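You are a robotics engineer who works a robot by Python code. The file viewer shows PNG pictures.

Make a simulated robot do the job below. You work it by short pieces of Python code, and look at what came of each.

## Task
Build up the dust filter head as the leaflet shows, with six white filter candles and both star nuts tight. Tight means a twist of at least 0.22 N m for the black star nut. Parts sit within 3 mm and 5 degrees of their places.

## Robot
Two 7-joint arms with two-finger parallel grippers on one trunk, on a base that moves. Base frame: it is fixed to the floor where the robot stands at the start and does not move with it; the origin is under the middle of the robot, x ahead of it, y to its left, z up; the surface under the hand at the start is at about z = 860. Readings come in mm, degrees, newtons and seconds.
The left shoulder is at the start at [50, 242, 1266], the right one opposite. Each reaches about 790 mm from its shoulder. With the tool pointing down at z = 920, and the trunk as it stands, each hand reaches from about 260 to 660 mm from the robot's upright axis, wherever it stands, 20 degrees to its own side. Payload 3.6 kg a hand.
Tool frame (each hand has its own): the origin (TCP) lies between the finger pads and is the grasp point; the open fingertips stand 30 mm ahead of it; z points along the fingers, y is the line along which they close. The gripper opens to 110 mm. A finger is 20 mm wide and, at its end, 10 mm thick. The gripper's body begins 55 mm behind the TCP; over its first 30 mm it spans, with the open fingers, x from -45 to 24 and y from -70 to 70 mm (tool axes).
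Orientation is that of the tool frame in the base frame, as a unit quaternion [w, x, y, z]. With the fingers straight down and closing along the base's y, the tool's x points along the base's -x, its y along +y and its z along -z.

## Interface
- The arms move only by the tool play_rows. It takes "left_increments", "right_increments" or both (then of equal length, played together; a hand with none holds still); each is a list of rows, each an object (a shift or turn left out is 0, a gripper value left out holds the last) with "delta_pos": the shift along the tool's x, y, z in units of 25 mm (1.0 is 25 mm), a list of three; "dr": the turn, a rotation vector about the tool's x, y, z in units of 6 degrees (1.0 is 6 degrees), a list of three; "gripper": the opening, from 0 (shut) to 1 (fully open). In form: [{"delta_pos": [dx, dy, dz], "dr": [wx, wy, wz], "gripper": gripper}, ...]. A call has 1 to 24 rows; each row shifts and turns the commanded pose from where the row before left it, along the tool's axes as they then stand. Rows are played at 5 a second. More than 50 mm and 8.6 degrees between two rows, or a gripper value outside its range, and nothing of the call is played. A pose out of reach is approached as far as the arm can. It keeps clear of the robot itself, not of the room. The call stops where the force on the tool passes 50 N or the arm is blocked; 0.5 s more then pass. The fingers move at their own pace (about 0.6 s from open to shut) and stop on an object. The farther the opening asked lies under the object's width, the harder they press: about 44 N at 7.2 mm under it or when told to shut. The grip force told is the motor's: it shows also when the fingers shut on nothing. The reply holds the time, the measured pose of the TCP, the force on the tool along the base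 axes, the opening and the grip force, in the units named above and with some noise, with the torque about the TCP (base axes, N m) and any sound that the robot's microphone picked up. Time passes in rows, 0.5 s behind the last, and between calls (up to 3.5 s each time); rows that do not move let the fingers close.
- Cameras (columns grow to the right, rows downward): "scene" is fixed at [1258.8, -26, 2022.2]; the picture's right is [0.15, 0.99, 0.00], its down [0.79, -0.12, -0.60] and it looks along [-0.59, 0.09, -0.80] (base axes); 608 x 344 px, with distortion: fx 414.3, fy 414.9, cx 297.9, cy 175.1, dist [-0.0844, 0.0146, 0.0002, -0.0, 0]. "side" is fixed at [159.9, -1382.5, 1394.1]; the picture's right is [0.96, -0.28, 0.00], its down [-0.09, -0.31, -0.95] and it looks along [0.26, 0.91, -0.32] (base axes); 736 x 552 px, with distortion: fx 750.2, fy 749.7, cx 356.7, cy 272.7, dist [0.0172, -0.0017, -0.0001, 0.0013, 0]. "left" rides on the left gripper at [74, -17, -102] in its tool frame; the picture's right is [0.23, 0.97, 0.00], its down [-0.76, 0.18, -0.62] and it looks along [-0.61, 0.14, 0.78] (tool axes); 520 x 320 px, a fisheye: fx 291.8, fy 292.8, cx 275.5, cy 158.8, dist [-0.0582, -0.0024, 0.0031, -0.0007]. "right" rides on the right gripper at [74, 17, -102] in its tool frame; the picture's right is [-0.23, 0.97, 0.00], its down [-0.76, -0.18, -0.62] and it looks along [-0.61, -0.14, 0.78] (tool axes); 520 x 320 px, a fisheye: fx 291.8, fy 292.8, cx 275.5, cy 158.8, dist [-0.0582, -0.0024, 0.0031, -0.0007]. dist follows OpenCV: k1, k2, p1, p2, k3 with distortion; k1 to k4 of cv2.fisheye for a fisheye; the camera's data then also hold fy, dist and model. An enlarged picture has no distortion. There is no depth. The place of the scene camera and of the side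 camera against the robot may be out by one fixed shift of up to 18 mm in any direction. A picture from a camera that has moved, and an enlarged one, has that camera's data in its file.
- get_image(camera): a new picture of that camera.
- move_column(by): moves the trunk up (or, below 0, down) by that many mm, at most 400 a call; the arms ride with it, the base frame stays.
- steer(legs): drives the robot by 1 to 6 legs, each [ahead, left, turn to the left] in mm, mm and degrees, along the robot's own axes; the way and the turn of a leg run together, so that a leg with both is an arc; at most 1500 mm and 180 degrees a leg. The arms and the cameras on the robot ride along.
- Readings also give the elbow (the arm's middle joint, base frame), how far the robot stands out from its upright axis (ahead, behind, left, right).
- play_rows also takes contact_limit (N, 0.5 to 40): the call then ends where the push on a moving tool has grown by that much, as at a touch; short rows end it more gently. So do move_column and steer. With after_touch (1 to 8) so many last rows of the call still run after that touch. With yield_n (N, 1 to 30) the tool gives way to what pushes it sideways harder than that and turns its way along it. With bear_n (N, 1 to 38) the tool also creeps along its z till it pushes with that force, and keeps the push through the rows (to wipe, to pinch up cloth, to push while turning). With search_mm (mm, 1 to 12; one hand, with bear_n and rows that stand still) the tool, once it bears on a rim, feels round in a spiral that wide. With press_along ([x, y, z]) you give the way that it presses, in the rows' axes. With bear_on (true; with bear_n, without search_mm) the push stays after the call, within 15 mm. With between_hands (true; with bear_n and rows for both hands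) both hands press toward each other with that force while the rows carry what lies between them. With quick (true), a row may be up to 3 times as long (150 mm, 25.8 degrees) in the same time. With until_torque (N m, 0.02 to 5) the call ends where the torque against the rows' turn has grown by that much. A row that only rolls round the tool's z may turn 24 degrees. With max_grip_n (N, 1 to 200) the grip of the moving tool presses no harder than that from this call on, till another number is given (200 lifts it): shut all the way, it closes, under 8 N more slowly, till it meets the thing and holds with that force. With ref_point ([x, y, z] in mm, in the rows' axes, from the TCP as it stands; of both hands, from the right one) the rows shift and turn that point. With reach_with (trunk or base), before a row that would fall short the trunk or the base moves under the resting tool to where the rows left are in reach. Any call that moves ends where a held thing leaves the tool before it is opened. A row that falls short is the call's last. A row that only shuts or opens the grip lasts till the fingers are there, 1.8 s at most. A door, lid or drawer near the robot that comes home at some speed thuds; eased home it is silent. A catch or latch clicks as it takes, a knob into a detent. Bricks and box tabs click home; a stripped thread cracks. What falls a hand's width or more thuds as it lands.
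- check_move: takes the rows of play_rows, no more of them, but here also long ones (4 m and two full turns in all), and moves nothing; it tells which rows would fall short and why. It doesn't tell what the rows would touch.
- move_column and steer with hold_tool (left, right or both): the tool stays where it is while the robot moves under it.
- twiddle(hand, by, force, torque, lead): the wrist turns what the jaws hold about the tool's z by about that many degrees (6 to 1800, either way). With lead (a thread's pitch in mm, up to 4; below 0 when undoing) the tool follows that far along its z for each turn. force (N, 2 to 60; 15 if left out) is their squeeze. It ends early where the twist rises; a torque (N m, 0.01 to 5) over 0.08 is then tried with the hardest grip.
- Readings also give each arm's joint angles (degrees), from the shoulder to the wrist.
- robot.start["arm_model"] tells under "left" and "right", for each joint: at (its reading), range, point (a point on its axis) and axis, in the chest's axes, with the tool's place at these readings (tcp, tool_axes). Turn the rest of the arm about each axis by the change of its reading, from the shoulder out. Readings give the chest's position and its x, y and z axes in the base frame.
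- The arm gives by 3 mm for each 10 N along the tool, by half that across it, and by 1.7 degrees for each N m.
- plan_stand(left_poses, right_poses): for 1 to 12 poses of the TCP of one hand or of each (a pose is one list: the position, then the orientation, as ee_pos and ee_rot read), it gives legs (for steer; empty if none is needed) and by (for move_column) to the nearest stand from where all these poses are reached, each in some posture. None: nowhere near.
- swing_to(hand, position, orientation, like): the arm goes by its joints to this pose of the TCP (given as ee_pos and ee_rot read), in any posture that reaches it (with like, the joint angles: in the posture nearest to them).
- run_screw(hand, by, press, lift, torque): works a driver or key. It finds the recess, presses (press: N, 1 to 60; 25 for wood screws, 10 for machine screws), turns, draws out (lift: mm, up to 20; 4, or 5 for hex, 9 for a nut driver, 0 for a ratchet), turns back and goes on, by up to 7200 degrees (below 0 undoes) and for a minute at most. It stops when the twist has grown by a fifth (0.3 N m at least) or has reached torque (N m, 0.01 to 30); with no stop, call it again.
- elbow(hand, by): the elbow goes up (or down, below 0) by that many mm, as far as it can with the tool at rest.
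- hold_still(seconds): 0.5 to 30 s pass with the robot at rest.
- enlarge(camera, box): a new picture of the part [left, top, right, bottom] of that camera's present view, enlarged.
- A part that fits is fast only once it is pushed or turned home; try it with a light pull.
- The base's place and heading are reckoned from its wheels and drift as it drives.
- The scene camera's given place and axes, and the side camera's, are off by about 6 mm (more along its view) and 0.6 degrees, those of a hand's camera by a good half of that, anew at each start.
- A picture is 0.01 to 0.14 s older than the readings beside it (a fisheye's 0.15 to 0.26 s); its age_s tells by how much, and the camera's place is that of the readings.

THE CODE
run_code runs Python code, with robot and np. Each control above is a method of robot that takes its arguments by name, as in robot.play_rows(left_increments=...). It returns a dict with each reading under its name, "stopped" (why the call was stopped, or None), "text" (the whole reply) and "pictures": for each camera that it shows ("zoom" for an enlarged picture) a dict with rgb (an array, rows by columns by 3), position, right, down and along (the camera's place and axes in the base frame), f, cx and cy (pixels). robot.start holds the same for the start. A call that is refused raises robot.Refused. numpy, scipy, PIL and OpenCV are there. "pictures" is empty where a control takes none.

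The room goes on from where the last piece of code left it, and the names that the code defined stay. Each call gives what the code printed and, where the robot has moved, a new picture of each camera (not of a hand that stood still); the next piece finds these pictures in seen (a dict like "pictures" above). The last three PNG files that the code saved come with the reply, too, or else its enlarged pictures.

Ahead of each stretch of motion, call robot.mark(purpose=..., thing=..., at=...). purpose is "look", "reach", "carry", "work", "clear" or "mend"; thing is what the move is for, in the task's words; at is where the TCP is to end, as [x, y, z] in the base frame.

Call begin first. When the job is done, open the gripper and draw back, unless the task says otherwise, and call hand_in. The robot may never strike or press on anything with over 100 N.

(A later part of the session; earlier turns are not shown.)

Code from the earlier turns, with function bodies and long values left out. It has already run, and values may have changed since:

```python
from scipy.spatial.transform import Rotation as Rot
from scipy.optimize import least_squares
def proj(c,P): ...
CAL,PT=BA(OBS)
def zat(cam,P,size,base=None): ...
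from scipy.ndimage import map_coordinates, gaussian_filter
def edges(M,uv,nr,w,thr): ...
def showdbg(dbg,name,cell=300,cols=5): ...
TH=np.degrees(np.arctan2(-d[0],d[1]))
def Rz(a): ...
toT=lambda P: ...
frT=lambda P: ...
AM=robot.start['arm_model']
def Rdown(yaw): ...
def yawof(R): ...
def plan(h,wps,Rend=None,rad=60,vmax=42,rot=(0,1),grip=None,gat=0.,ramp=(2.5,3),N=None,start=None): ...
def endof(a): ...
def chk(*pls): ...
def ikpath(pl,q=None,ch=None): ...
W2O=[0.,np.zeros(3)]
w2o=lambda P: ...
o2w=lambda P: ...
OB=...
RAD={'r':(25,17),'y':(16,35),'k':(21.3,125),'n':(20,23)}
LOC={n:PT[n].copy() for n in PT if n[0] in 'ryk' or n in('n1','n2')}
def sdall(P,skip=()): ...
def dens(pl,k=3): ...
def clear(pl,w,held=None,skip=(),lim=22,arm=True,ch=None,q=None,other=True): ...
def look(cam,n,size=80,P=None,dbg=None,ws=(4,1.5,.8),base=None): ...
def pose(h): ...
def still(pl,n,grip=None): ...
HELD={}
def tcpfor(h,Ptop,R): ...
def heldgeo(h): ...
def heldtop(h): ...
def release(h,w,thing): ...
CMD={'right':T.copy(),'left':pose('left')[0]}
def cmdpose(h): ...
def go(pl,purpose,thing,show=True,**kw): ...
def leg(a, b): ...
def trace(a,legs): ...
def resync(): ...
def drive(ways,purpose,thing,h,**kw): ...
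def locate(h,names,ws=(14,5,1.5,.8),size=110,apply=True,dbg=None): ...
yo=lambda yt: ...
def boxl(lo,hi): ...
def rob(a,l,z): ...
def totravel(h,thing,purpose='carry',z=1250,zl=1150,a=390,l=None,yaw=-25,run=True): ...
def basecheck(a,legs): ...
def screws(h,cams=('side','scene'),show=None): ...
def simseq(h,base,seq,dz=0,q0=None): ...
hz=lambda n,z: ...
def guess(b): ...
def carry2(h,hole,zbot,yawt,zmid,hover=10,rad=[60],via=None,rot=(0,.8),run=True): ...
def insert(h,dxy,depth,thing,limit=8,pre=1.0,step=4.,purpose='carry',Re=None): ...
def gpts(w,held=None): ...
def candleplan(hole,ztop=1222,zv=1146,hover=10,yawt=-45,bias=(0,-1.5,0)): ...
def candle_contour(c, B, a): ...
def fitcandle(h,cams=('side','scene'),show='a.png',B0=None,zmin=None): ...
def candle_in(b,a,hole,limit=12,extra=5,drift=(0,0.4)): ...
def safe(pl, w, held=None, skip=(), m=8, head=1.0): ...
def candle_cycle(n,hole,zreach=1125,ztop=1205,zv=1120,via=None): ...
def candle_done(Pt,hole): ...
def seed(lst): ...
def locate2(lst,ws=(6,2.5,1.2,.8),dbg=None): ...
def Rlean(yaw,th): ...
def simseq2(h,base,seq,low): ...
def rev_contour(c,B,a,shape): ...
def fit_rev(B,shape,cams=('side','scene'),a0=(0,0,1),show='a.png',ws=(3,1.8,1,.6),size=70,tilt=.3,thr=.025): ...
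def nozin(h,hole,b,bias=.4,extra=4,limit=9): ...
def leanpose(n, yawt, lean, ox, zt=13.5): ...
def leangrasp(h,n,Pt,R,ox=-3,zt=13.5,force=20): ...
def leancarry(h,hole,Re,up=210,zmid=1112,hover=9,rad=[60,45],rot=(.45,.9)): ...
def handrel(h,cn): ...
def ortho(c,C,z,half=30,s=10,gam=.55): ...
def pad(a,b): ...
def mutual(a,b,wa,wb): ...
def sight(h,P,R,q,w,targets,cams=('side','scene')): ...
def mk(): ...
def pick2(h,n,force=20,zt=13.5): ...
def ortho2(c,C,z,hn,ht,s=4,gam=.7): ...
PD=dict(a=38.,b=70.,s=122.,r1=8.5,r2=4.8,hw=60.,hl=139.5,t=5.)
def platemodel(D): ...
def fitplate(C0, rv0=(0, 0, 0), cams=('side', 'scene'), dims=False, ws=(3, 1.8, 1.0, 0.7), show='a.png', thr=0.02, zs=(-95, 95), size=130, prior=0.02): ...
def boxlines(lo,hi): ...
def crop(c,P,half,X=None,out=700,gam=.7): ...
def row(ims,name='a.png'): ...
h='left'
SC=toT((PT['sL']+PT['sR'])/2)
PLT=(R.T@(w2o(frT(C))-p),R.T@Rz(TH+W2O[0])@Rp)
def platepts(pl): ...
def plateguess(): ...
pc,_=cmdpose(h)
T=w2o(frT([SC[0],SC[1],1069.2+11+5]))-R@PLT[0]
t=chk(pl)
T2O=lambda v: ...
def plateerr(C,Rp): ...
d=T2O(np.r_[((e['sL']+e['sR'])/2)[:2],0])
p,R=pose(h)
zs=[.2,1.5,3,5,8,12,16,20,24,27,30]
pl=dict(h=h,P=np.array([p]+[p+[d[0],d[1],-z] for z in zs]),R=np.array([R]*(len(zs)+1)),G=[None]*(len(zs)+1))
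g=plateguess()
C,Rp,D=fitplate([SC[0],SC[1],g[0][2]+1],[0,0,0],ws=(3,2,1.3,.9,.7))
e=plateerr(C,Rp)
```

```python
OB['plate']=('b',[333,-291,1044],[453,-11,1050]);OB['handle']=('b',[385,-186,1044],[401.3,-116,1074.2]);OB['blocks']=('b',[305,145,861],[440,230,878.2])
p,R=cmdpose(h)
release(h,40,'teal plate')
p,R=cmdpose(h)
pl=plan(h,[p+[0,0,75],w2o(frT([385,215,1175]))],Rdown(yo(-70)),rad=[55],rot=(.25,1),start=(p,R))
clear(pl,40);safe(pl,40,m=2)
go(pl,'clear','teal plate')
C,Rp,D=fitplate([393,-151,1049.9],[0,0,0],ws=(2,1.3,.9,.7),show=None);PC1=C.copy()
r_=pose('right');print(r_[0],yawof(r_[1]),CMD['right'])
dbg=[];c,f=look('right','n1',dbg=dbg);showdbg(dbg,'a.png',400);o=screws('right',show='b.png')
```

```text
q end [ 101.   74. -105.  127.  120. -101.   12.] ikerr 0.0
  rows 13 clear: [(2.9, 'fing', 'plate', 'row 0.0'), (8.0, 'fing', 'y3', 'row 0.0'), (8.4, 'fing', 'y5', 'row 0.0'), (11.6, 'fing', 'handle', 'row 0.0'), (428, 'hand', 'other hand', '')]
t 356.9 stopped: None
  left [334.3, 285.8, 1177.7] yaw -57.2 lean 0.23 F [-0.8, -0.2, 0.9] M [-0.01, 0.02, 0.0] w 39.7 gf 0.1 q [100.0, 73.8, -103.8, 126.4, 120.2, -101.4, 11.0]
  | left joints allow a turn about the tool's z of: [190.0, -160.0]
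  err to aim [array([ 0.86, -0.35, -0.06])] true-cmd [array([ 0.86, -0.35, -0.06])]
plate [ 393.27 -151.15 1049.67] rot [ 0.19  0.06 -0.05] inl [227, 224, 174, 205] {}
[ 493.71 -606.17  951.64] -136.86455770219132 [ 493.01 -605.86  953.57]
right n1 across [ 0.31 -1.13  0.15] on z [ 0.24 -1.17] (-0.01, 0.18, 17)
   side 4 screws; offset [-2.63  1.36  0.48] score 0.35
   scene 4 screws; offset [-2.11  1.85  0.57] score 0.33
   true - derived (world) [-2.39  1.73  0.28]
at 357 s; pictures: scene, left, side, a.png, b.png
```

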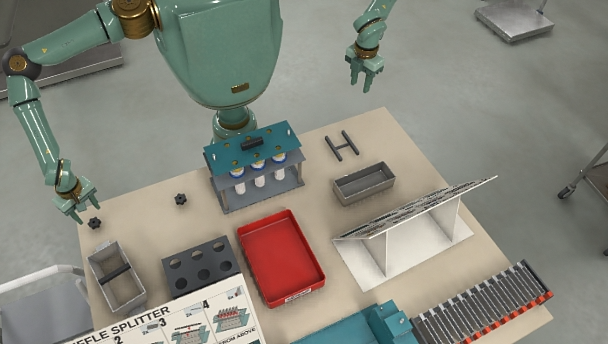

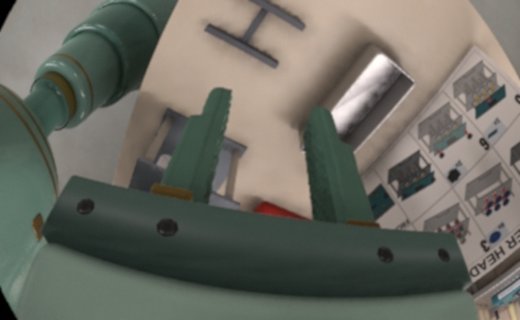

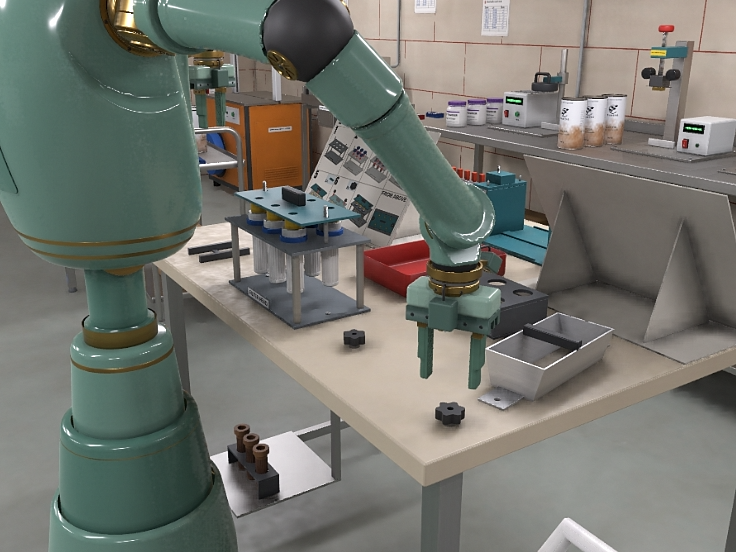

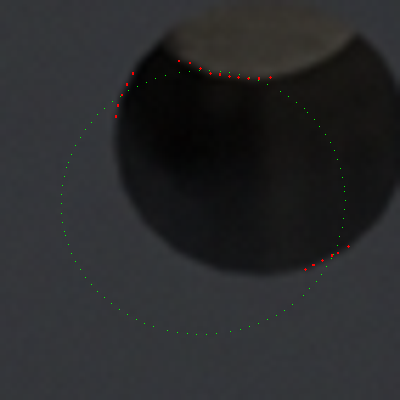

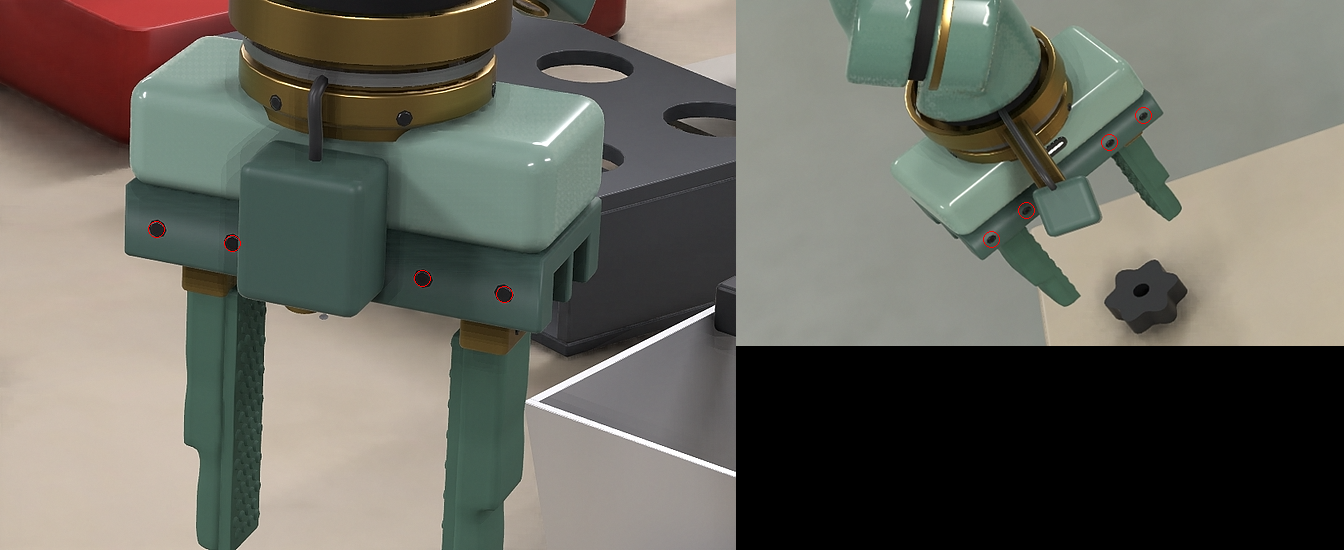

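```python
ND=dict(r0=17.5,r1=2.4,rh=4.25,hs=13.,hb=9.,H=22.)
def nutmodel(D,v):
    th=np.radians(np.arange(0,360,4.));r=D['r0']+D['r1']*np.cos(6*th);dr=-6*D['r1']*np.sin(6*th);u=np.c_[np.cos(th),np.sin(th),0*th];t=np.c_[-np.sin(th),np.cos(th),0*th]
    X=u*r[:,None];TG=u*dr[:,None]+t*r[:,None];TG/=np.linalg.norm(TG,axis=1)[:,None];vh=np.r_[v[:2],0]/np.linalg.norm(v[:2])
    nb=(np.c_[TG[:,1],-TG[:,0],0*th]@vh>.15)&(u@vh>.3)
    hu=u[::3];ht=t[::3]
    P=np.r_[X,X-[0,0,D['hs']],hu*D['rh'],hu*D['hb']-[0,0,D['H']]];T=np.r_[TG,TG,ht,ht]
    vis=np.r_[np.ones(len(X),bool),nb,np.ones(len(hu),bool),(hu@vh>.2)&(v[2]/np.linalg.norm(v)<.5)]
    return P,T,vis
def fitnut(P0,phi,cams=('side','scene'),dims=False,ws=(2.5,1.5,.9,.6),tilt=1.,fixz=False,show='a.png',thr=.012,size=70,phis=None,quiet=False):
    # P0: top middle (world for the fixed cameras, odometry for a hand camera); phi: a lobe's direction
    keys=['r0','r1','rh','hs','hb','H'] if dims else [];P0=np.array(P0,float)
    CS=[zat(cam,P0-[0,0,7],size) for cam in cams];Ms=[gaussian_filter((c['rgb']/255.)**.6,(.7,.7,0)) for c in CS]
    def geo(c,x):
        D=dict(ND);D.update(dict(zip(keys,x[6:])));R=Rot.from_rotvec(np.radians([x[4],x[5],0])).as_matrix()@Rz(x[3]);X,T,vis=nutmodel(D,R.T@(c['position']-P0));return X@R.T+P0+x[:3],T@R.T,vis
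    best=None
    for ph in (phis if phis is not None else [phi]):
        x=np.r_[0,0,0,ph,0,0,[ND[k] for k in keys]].astype(float)
        for w in ws:
            DD=[]
            for c,M in zip(CS,Ms):
                X,T,vis=geo(c,x);uv=proj(c,X);t2=proj(c,X+.1*T)-uv;n2=np.c_[t2[:,1],-t2[:,0]];n2/=np.linalg.norm(n2,axis=1)[:,None]
                ppm=c['f']/((P0-c['position'])@c['along']);E,ok=edges(M,uv,n2,max(w*ppm,1.8),thr);DD.append((c,E,ok&vis,n2,ppm,vis))
            fs=max(w/6,.12)
            def f(x):
                r=np.concatenate([((proj(c,geo(c,x)[0])-E)*n2).sum(1)[ok]/ppm for c,E,ok,n2,ppm,vis in DD]);return np.r_[fs*np.sign(r)*np.sqrt(np.log1p((r/fs)**2)),x[:3]*[.02,.02,30 if fixz else .02],x[4:6]*tilt]
            x=least_squares(f,x).x
        G=[ok&(abs(((proj(c,geo(c,x)[0])-E)*n2).sum(1)/ppm)<.3) for c,E,ok,n2,ppm,vis in DD];sc=sum(g.sum() for g in G)
        if best is None or sc>best[0]: best=(sc,x,G,DD)
    sc,x,G,DD=best
    if show: row([crop(c,P0-[0,0,9],34,geo(c,x)[0][g],out=600,gam=.6) for (c,*_),g in zip(DD,G)],show)
    if not quiet: print('nut',(P0+x[:3]).round(2),'off',x[:3].round(2),'phi %.1f'%(x[3]%60),'tilt',x[4:6].round(2),'inl',[int(g.sum()) for g in G],{k:round(float(v),2) for k,v in zip(keys,x[6:])})
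    return P0+x[:3],x[3]%60,x[4:6],dict(zip(keys,x[6:]))
P2,ph2,_,D2=fitnut(LOC['n2'],TH,dims=True,show='b.png')
P1,ph1,_,D1=fitnut(LOC['n1'],TH+30,dims=True)
ND.update({k:float((D1[k]+D2[k])/2) for k in D1})
Ph,phh,_,_=fitnut(w2o(P1-o),ph1+W2O[0],cams=('right',),fixz=True,show='c.png');print('hand cam nut - fixed',Ph-w2o(P1))
```

```text
nut [ 463.51 -291.9   884.1 ] off [-0.01 -0.05 -0.01] phi 16.7 tilt [-0.03  0.  ] inl [160, 139] {'r0': 17.45, 'r1': 2.35, 'rh': 4.24, 'hs': 13.89, 'hb': 9.54, 'H': 22.1}
nut [ 517.37 -567.42  884.06] off [ 0.03  0.   -0.01] phi 46.5 tilt [-0.03  0.01] inl [159, 133] {'r0': 17.43, 'r1': 2.38, 'rh': 4.25, 'hs': 13.92, 'hb': 9.14, 'H': 22.42}
nut [ 495.74 -607.5   883.78] off [ 0.4  0.2 -0. ] phi 43.7 tilt [ 0.02 -0.04] inl [141] {}
hand cam nut - fixed [ 2.7  -1.65 -0.28]
at 357 s; pictures: b.png, a.png, c.png
```

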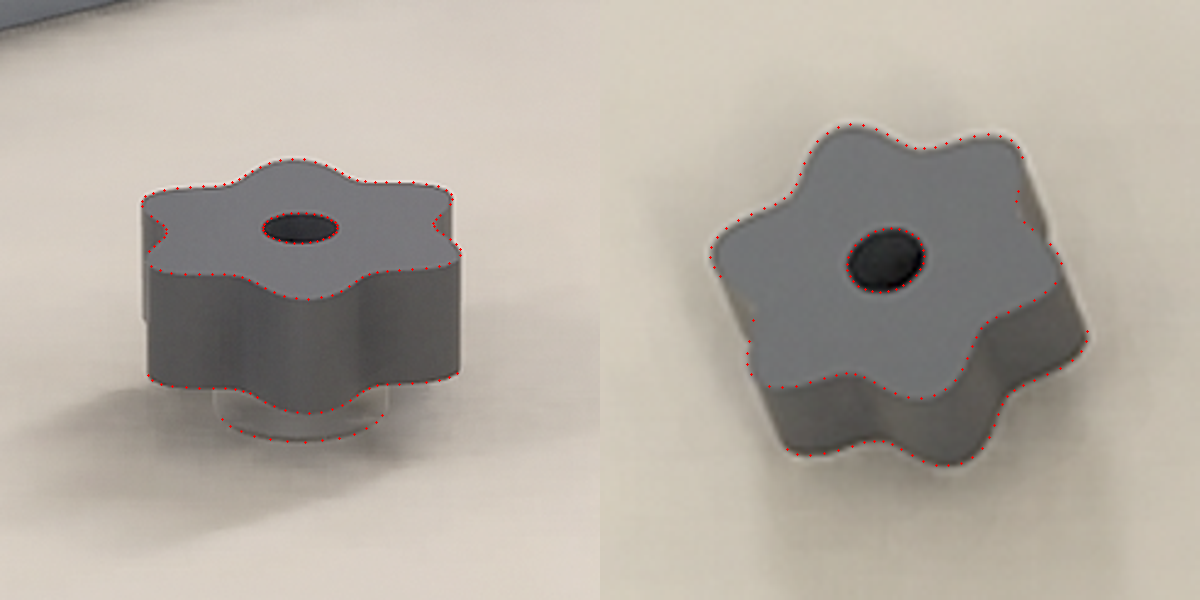

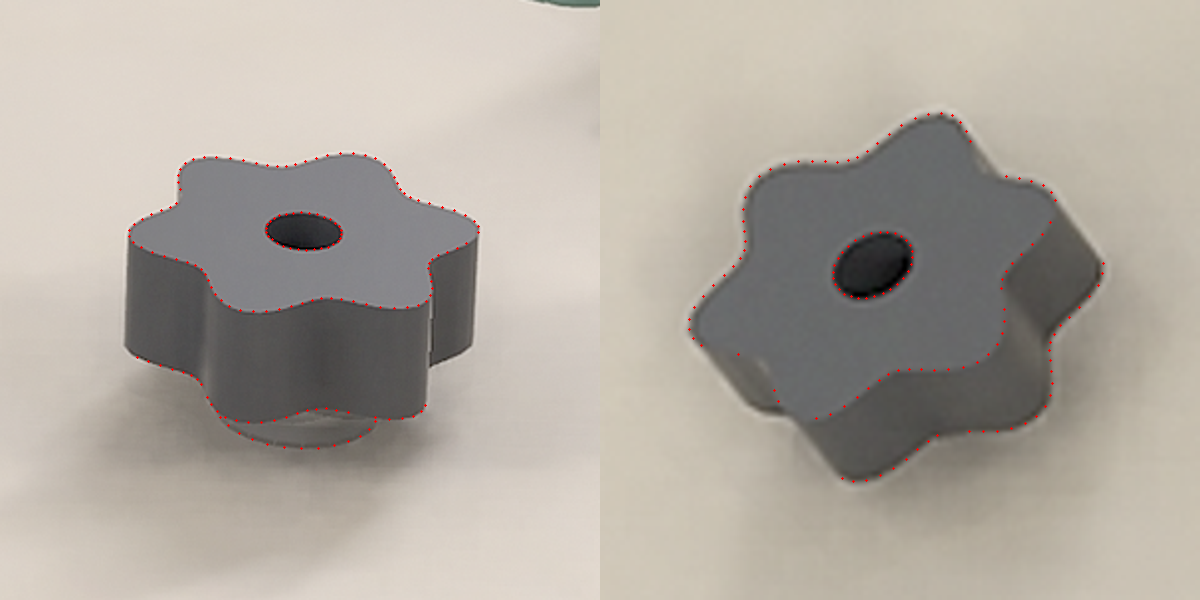

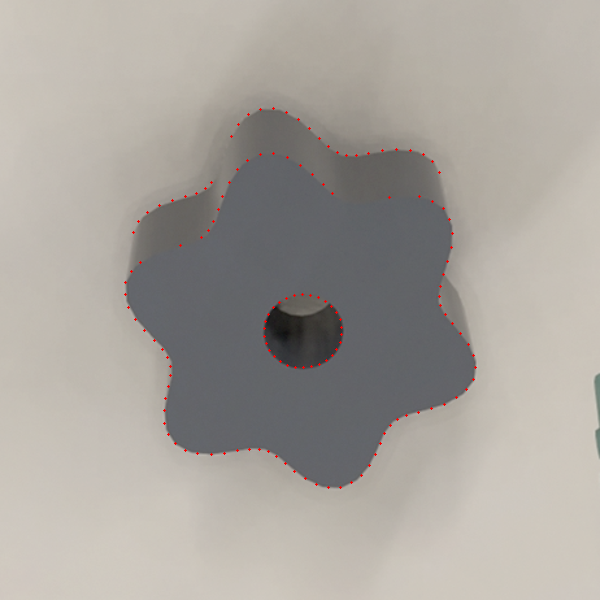

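```python
h='right';ND['H']=22.1;ND['hb']=9.5
def nutgrasp(h,n,Ph,phi,force=30,zt=13.5):
    p,R=pose(h);y0=yawof(R);yaw=y0+((phi-y0+30)%60-30);Re=Rdown(yaw);print('yaw',y0,'->',yaw)
    go(still(plan(h,[Ph+[0,0,zt+7]],Re,grip=48,ramp=(1.5,2.5),vmax=18),1),'reach','black star nut')
    Ph2,ph2_,_,_=fitnut(Ph,phi,cams=(h,),fixz=False,show=None);p,R=pose(h);print('nut in tool',R.T@(Ph2-p))
    assert np.linalg.norm(Ph2-Ph)<4
    pl=plan(h,[Ph2+[0,0,zt]],Re,N=2,ramp=(1,1.5));pl=still(still(pl,1),1,0)
    go(pl,'reach','black star nut',max_grip_n=force)
    Ph3,ph3,tl,_=fitnut(Ph2,ph2_,cams=(h,),show='a.png');p,R=pose(h);HELD[h]=(n,R.T@(Ph3-p));print('held',HELD[h],'lobe-yaw',(ph3-yawof(R)+30)%60-30)
nutgrasp(h,'n1',Ph,phh)
```

```text
yaw -136.86455770219132 -> -136.26371855544787
t 358.1 stopped: None
  right [495.7, -607.8, 906.2] yaw -136.3 lean 0.26 F [0.6, -0.4, 0.3] M [0.0, -0.03, 0.03] w 48.3 gf 0.1 q [65.8, 78.5, -122.5, 78.6, -91.1, 37.9, -40.8]
  | right joints allow a turn about the tool's z of: [210.0, -130.0]
  err to aim [array([-2.46,  0.17, -0.31])] true-cmd [array([-1.77, -0.14, -2.25])]
nut [ 493.7  -606.3   880.97] off [-2.04  1.2  -2.81] phi 43.8 tilt [0.05 0.01] inl [148] {}
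nut in tool [ 1.1  -0.39 22.99]
t 360.0 stopped: None
  right [495.8, -607.0, 896.6] yaw -136.3 lean 0.41 F [0.2, -0.7, -0.3] M [-0.03, 0.0, 0.0] w 35.9 gf 29.4 q [64.1, 77.0, -122.3, 77.0, -89.6, 35.8, -40.5]
  | right joints allow a turn about the tool's z of: [210.0, -130.0]
  err to aim [array([ 0.65, -1.26,  1.62])] true-cmd [array([-1.12, -1.41, -0.63])]
nut [ 493.81 -608.19  884.64] off [ 0.11 -1.89  3.67] phi 43.5 tilt [ 0.04 -0.03] inl [137] {}
held ('n1', array([-0.84,  0.01, 11.44])) lobe-yaw 0.06833172801489695
at 360 s; pictures: scene, right, side, a.png
```

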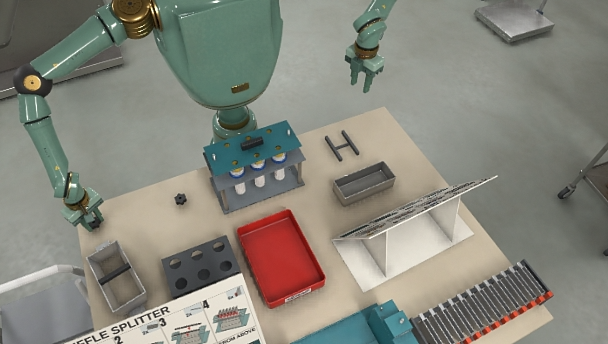

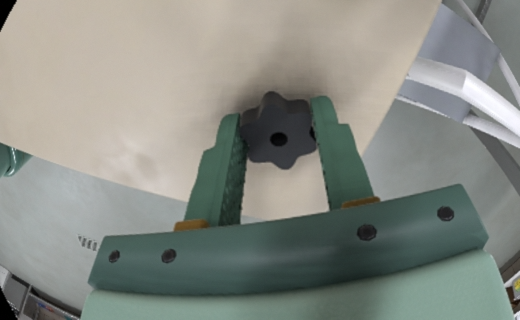

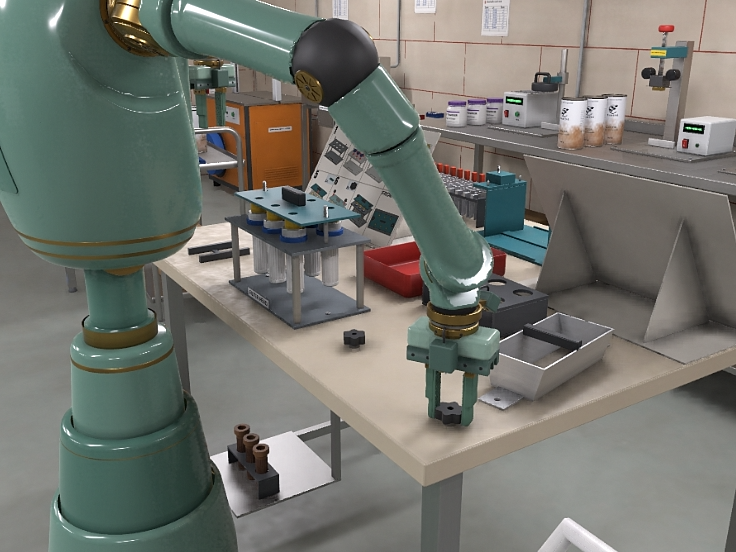

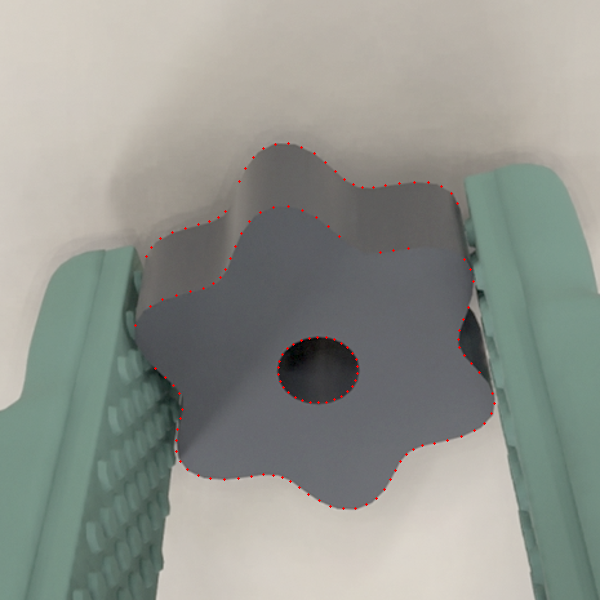

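```python
def nutintool(h,Pw,phi,show='a.png'):
    Pn,ph,tl,_=fitnut(Pw,phi,show=show);o=screws(h);p,R=pose(h)
    if o is not None: print('nut in tool (fixed cams)',(Rz(-W2O[0])@R).T@(Pn-o2w(p)-o))
    return Pn,ph,tl
Pn,ph,tl=nutintool(h,P1,ph1)
for yt in(-150,-130,-110):
    Re=Rdown(yo(yt));T=tcpfor(h,w2o(PT['sR']+[0,0,22+10]),Re);p,R=cmdpose(h)
    pl=plan(h,[p+[0,0,110],w2o(frT([385,-380,1150])),[T[0],T[1],1150],T],Re,rad=[80,70,28],rot=(.2,.8),start=(p,R),ramp=(2.5,4))
    clear(pl,36,heldgeo(h),skip=('n1','table'));print(chk(pl));print(sight(h,T,Re,ikpath(pl)[-1][0],36,[PT['sR']+[0,0,20]]))
print(AM['right']['range'])
```

```text
nut [ 517.44 -567.72  884.66] off [ 0.07 -0.3   0.6 ] phi 46.5 tilt [-0.11  0.  ] inl [144, 95] {}
   side 4 screws; offset [-1.33  0.77  0.36] score 0.35
   scene 4 screws; offset [-0.89  1.87 -0.32] score 0.32
   true - derived (world) [-0.83  1.91 -0.24]
nut in tool (fixed cams) [-0.77 -0.03 11.19]
  q end [  85.   45. -101.  128. -132.   97.   27.] ikerr 0.0
  rows 17 clear: [(17.6, 'held', 'sR', 'row 17.0'), (19.4, 'fing', 'sR', 'row 17.0'), (371, 'hand', 'other hand', '')]
every row is in reach
{'side': [41], 'scene': [19]}
  q end [  85.   45. -101.  128. -132.   97.    7.] ikerr 0.0
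  rows 17 clear: [(17.6, 'held', 'sR', 'row 17.0'), (19.4, 'fing', 'sR', 'row 17.0'), (353, 'hand', 'other hand', '')]
every row is in reach
{'side': [49], 'scene': [10]}
  q end [  86.   45. -101.  128. -132.   96.  -12.] ikerr 0.0
  rows 17 clear: [(17.6, 'held', 'sR', 'row 17.0'), (19.4, 'fing', 'sR', 'row 17.0'), (342, 'hand', 'other hand', '')]
every row is in reach
{'side': [49], 'scene': [6]}
[[-66.0, 170.0], [-23.0, 147.0], [-147.0, 147.0], [2.0, 144.0], [-164.0, 164.0], [-164.0, 164.0], [-172.0, 172.0]]
at 360 s; pictures: scene, side, a.png
```

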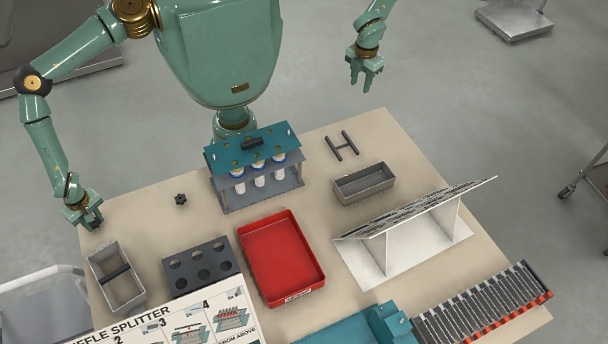

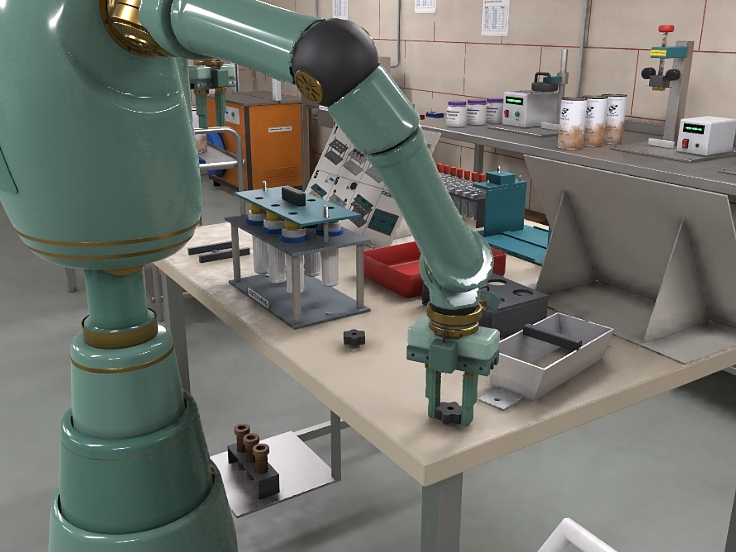

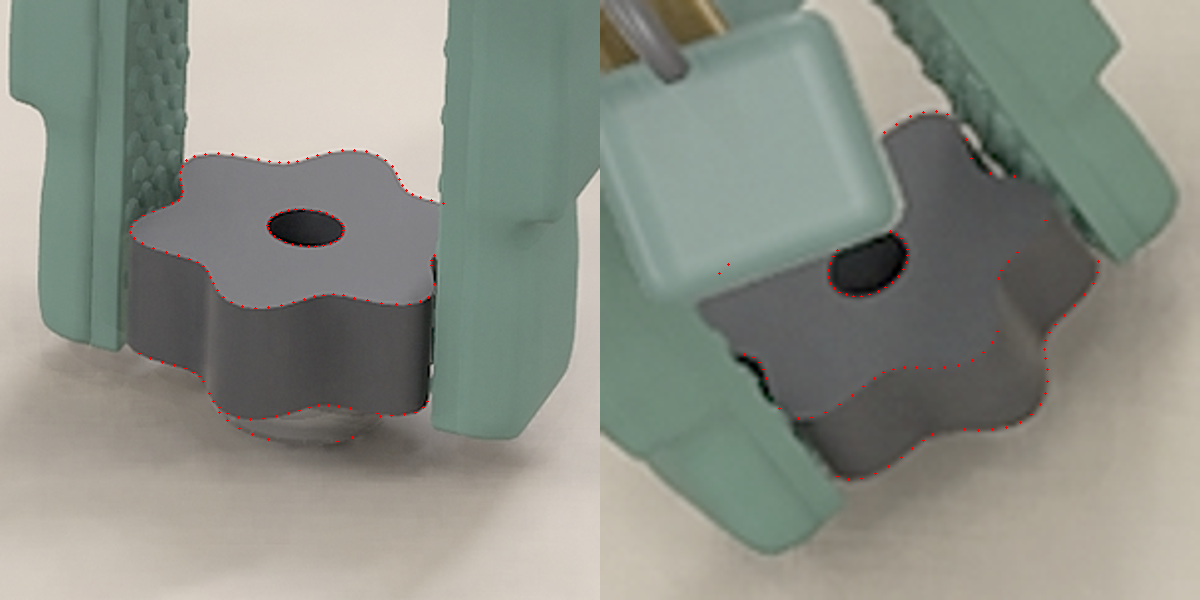

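```python
HELD[h]=('n1',np.array([-.8,0,11.3]));RAD['n']=(20,22)
Re=Rdown(yo(15));T=tcpfor(h,w2o(PT['sR']+[0,0,22+9]),Re);p,R=cmdpose(h)
pl=still(plan(h,[p+[0,0,110],w2o(frT([385,-380,1150])),[T[0],T[1],1150],T],Re,rad=[80,70,28],rot=(.04,.93),start=(p,R),ramp=(2.5,4)),2)
clear(pl,36,heldgeo(h),skip=('n1','table'));print([x[0][6].round() for x in ikpath(pl)])
print(len(pl['P']));safe(pl,36,heldgeo(h),skip=('n1','table','sR'),m=15)
e=endof(pl);roll=dict(h=h,P=np.array([e[0]-[0,0,12]]*14),R=np.array([e[1]@Rz(a) for a in np.linspace(0,300,14)]),G=[None]*14)
clear(roll,46,skip=('n1','sR'),q=ikpath(pl)[-1][0])
```

```text
q end [  88.   45. -105.  128. -130.   93. -136.] ikerr 0.0
  rows 28 clear: [(17.7, 'held', 'sR', 'row 26.0'), (18.7, 'fing', 'sR', 'row 26.0'), (378, 'hand', 'other hand', '')]
[np.float64(-40.0), np.float64(-39.0), np.float64(-38.0), np.float64(-46.0), np.float64(-54.0), np.float64(-61.0), np.float64(-68.0), np.float64(-73.0), np.float64(-78.0), np.float64(-82.0), np.float64(-87.0), np.float64(-91.0), np.float64(-96.0), np.float64(-100.0), np.float64(-105.0), np.float64(-109.0), np.float64(-114.0), np.float64(-118.0), np.float64(-122.0), np.float64(-126.0), np.float64(-129.0), np.float64(-133.0), np.float64(-137.0), np.float64(-138.0), np.float64(-136.0), np.float64(-136.0), np.float64(-136.0), np.float64(-136.0), np.float64(-136.0)]
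29
  q end [  50.   42.  -64.  127. -164.  131.  135.] ikerr 0.0
  rows 13 clear: [(19.5, 'fing', 'plate', 'row 0.0'), (343, 'hand', 'other hand', '')]
at 360 s; pictures: scene, side
```

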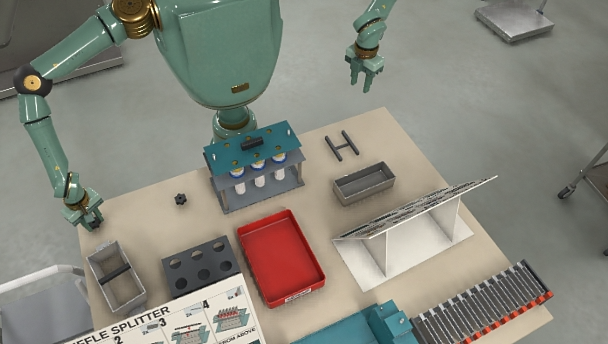

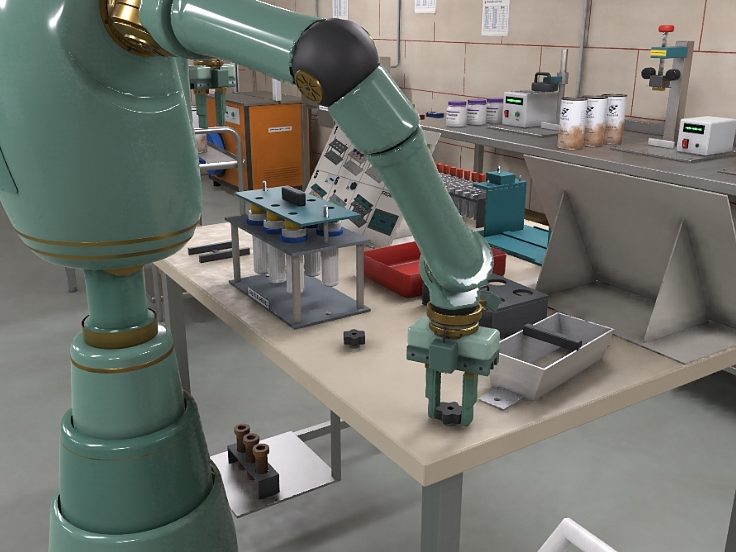

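```python
Re=Rdown(yo(-5));T=tcpfor(h,w2o(PT['sR']+[0,0,22+9]),Re);p,R=cmdpose(h)
pl=still(plan(h,[p+[0,0,110],w2o(frT([385,-380,1150])),[T[0],T[1],1150],T],Re,rad=[80,70,28],rot=(.02,.97),start=(p,R),ramp=(2.5,3.5)),2)
clear(pl,36,heldgeo(h),skip=('n1','table'));safe(pl,36,heldgeo(h),skip=('n1','table','sR'),m=15)
go(pl,'carry','black star nut')
def nutnow(h,show='a.png',dz=0):
    p,R=pose(h);Pn,ph,tl,_=fitnut(o2w(heldtop(h))+[0,0,dz],yawof(R)-W2O[0],ws=(3.5,2.5,1.5,.9,.6),tilt=.3,show=show);return Pn,ph,tl
Pn,ph,tl=nutnow(h);print('stud - nut',PT['sR']-(Pn-[0,0,22.1]))
```

```text
q end [  89.   44. -105.  128. -130.   93. -115.] ikerr 0.0
  rows 24 clear: [(17.7, 'held', 'sR', 'row 22.0'), (18.7, 'fing', 'sR', 'row 22.0'), (381, 'hand', 'other hand', '')]
t 364.9 stopped: None
  right [447.8, -189.2, 1112.2] yaw 8.4 lean 0.11 F [-0.3, 0.1, 0.2] M [0.03, -0.01, -0.01] w 35.9 gf 29.0 q [89.2, 44.8, -105.0, 128.5, -130.0, 93.3, -115.5]
  | right joints allow a turn about the tool's z of: [310.0, -70.0]
  err to aim [array([-2.81,  0.8 ,  0.71])] true-cmd [array([-2.81,  0.8 ,  0.71])]
nut [ 449.32 -152.88 1100.17] off [-0.05 -0.4  -0.74] phi 11.3 tilt [-0.09 -0.33] inl [82, 139] {}
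stud - nut [ 2.9  -0.27 -8.87]
at 365 s; pictures: scene, right, side, a.png
```

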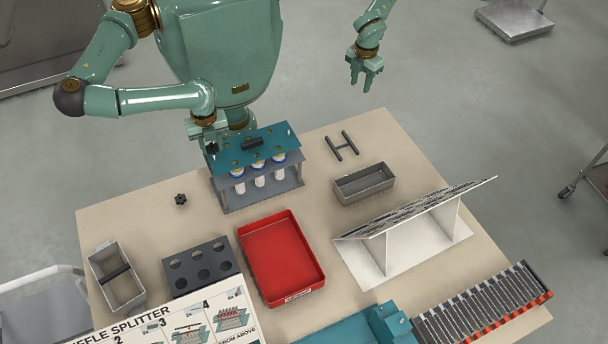

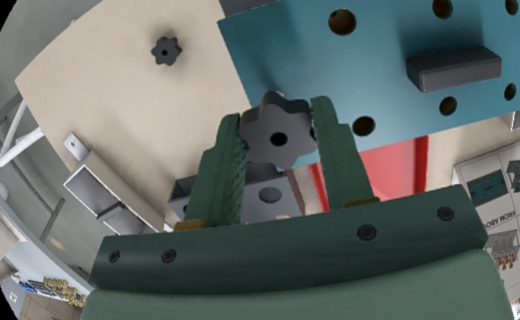

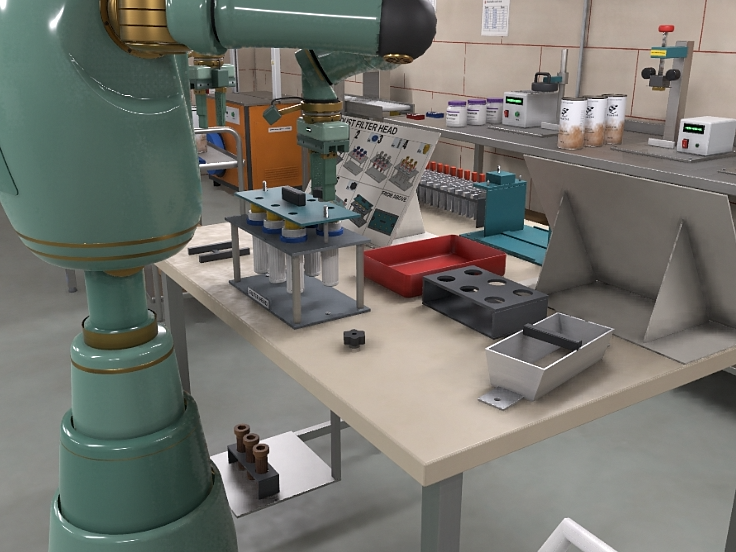

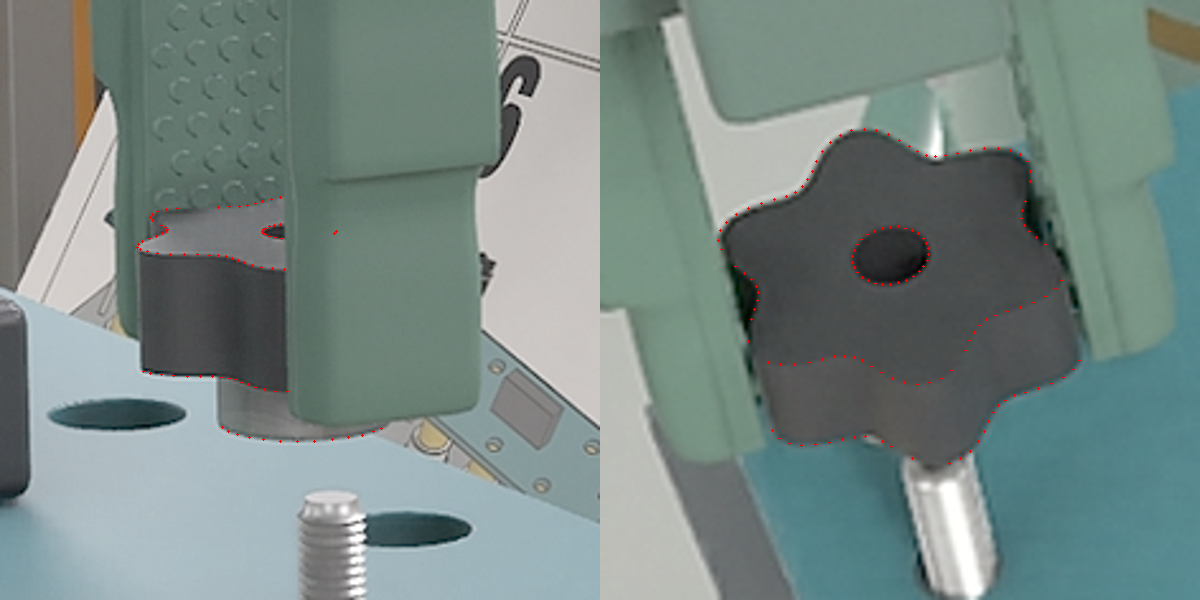

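```python
def nutbottom(Pn,tl): return Pn-Rot.from_rotvec(np.radians([tl[0],tl[1],0])).as_matrix()[:,2]*22.1
W2=lambda v:Rz(W2O[0])@np.array(v,float)
e=PT['sR']-nutbottom(Pn,tl);d=W2(e)
insert(h,d[:2],-e[2]-2.2,'black star nut',pre=2.5,step=2.5,limit=6)
Pn,ph,tl=nutnow(h);e=PT['sR']-nutbottom(Pn,tl);print('stud - nut',e)
```

```text
t 366.0 stopped: None
  right [451.0, -190.4, 1104.7] yaw 8.4 lean 0.00 F [-0.1, -0.4, -0.3] M [-0.01, 0.0, 0.0] w 35.9 gf 29.2 q [88.5, 44.8, -105.5, 127.5, -130.4, 92.5, -116.0]
  | right joints allow a turn about the tool's z of: [310.0, -70.0]
  err to aim [array([ 2.45, -1.53, -1.75])] true-cmd [array([-0.36, -0.73, -1.04])]
nut [ 453.26 -153.89 1093.07] off [-1.44  0.26  0.58] phi 11.1 tilt [-0.09 -0.21] inl [81, 132] {}
stud - nut [-1.12  0.78 -1.77]
at 366 s; pictures: scene, right, side, a.png
```

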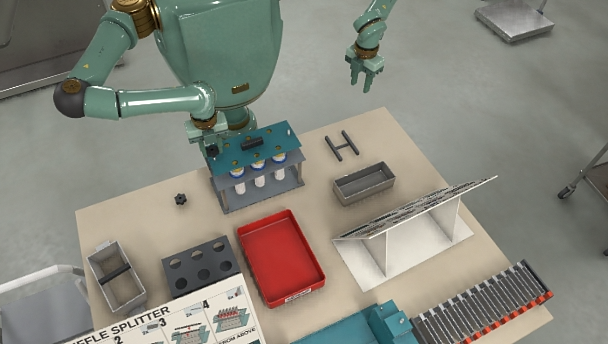

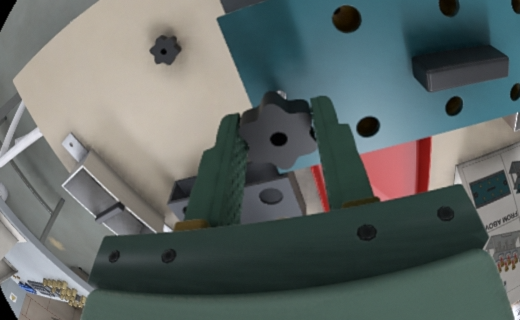

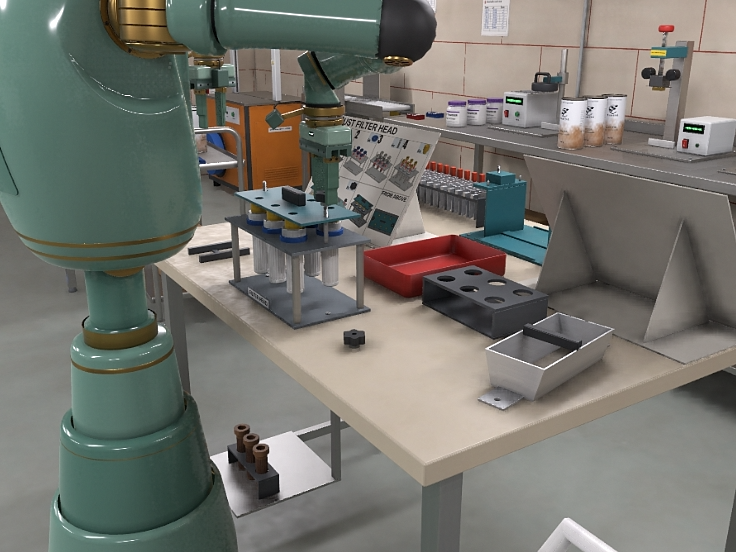

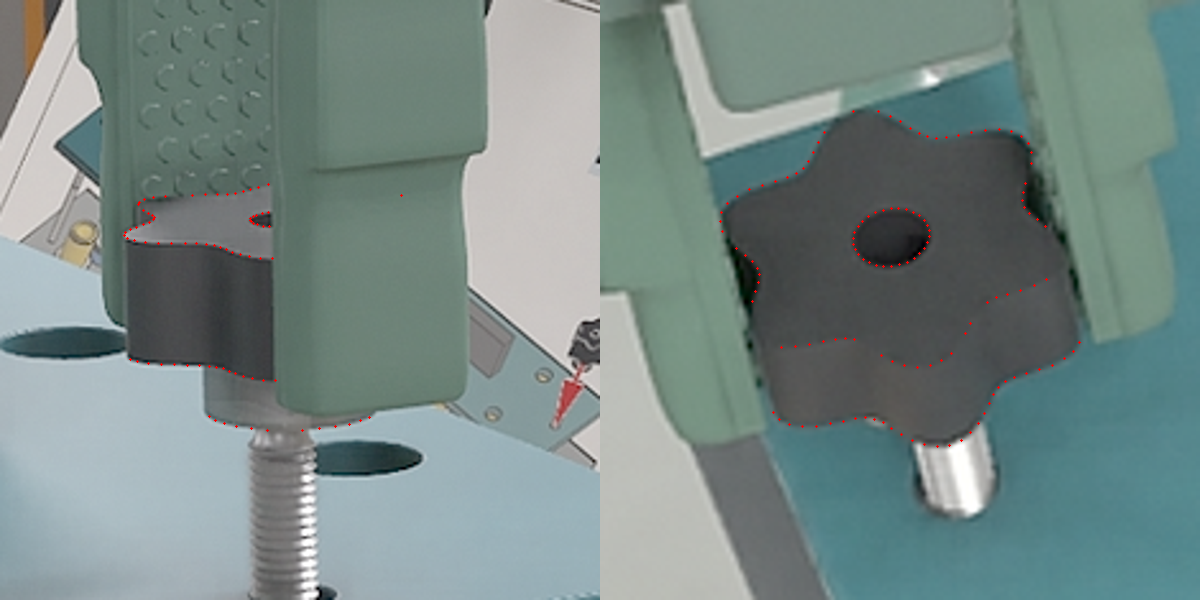

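```python
d=W2(e)*.9;p,R=pose(h);zs=[.2,1.5,3,4.5,6,7.5,9,11]
pl=dict(h=h,P=np.array([p]+[p+[d[0],d[1],-z] for z in zs]),R=np.array([R]*(len(zs)+1)),G=[None]*(len(zs)+1))
go(pl,'carry','black star nut',contact_limit=5)
Pn,ph,tl=nutnow(h);e=PT['sR']-nutbottom(Pn,tl);print('stud - nut',e)
```

```text
t 368.1 stopped: None
  right [450.8, -190.1, 1093.3] yaw 8.4 lean 0.11 F [-0.5, -0.1, -1.0] M [0.01, -0.01, 0.01] w 35.9 gf 29.4 q [87.1, 44.3, -106.2, 126.9, -131.7, 91.4, -115.2]
  | right joints allow a turn about the tool's z of: [310.0, -70.0]
  err to aim [array([-0.63,  0.58,  0.79])] true-cmd [array([-0.99, -0.15, -0.25])]
nut [ 452.25 -152.62 1082.24] off [-0.78  0.26 -0.04] phi 11.2 tilt [-0.07 -0.16] inl [80, 128] {}
stud - nut [-0.09 -0.5   9.06]
at 368 s; pictures: scene, right, side, a.png
```

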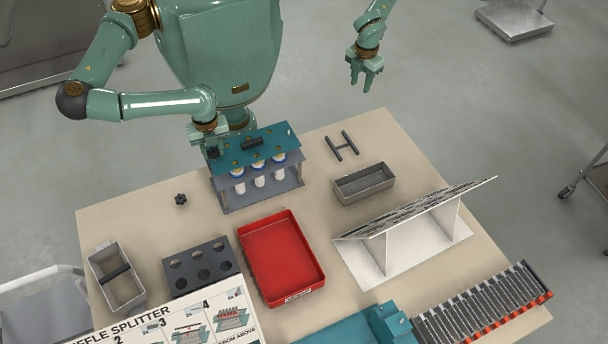

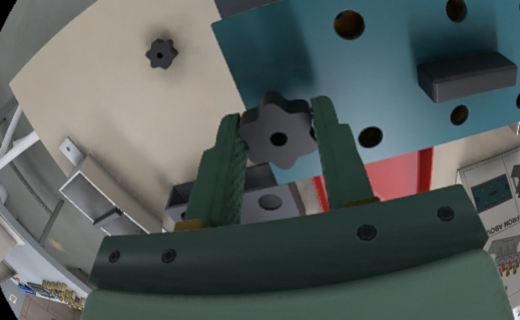

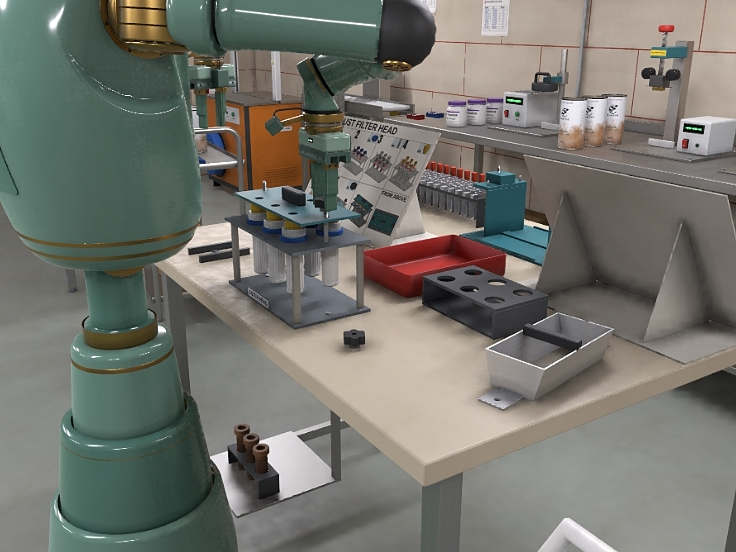

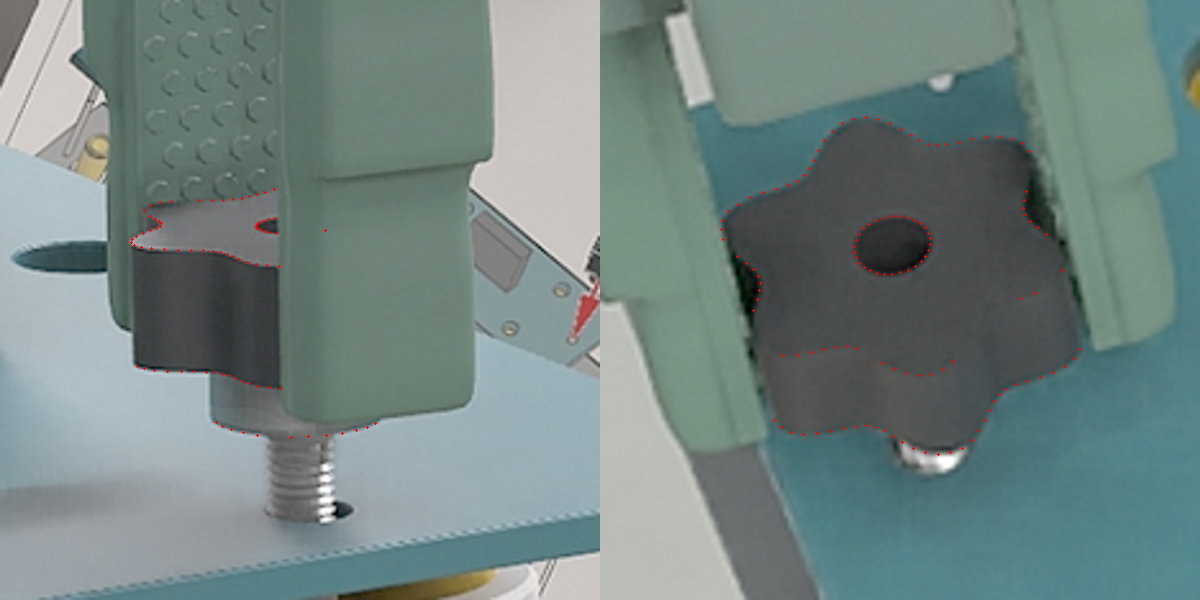

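```python
d=W2(e)*.6;p,R=pose(h);zs=[1.5,3,4.5,6,7.5,9,10.5,12]
pl=dict(h=h,P=np.array([p]+[p+[d[0],d[1],-z] for z in zs]),R=np.array([R]*(len(zs)+1)),G=[None]*(len(zs)+1))
go(pl,'carry','black star nut',contact_limit=5)
Pn,ph,tl=nutnow(h);e=PT['sR']-nutbottom(Pn,tl);print('stud - nut',e,'gap to plate',nutbottom(Pn,tl)[2]-1049.5)
```

```text
t 369.9 stopped: stopped in row 7 (right hand): the force on the tool changed by as much as was asked; the commanded pose now lies on the row's line, as far along as the tool got
  right [450.4, -190.2, 1089.5] yaw 8.4 lean 0.26 F [2.8, 0.6, 0.3] M [0.07, -0.09, 0.02] w 35.9 gf 29.5 q [86.4, 44.3, -106.6, 126.7, -132.6, 90.8, -114.9]
  | right joints allow a turn about the tool's z of: [310.0, -70.0] / stopped in row 7 (right hand): the force on the tool changed by as much as was asked; the commanded pose now lies on the row's line, as far along as the tool got
  err to aim [array([ 0.23, -0.54,  6.06])] true-cmd [array([0., 0., 0.])]
nut [ 452.37 -153.08 1076.54] off [-0.91  0.62  0.2 ] phi 11.2 tilt [ 0.18 -0.06] inl [86, 123] {}
stud - nut [-0.17 -0.14 14.76] gap to plate 4.942780645013727
at 370 s; pictures: scene, right, side, a.png
```

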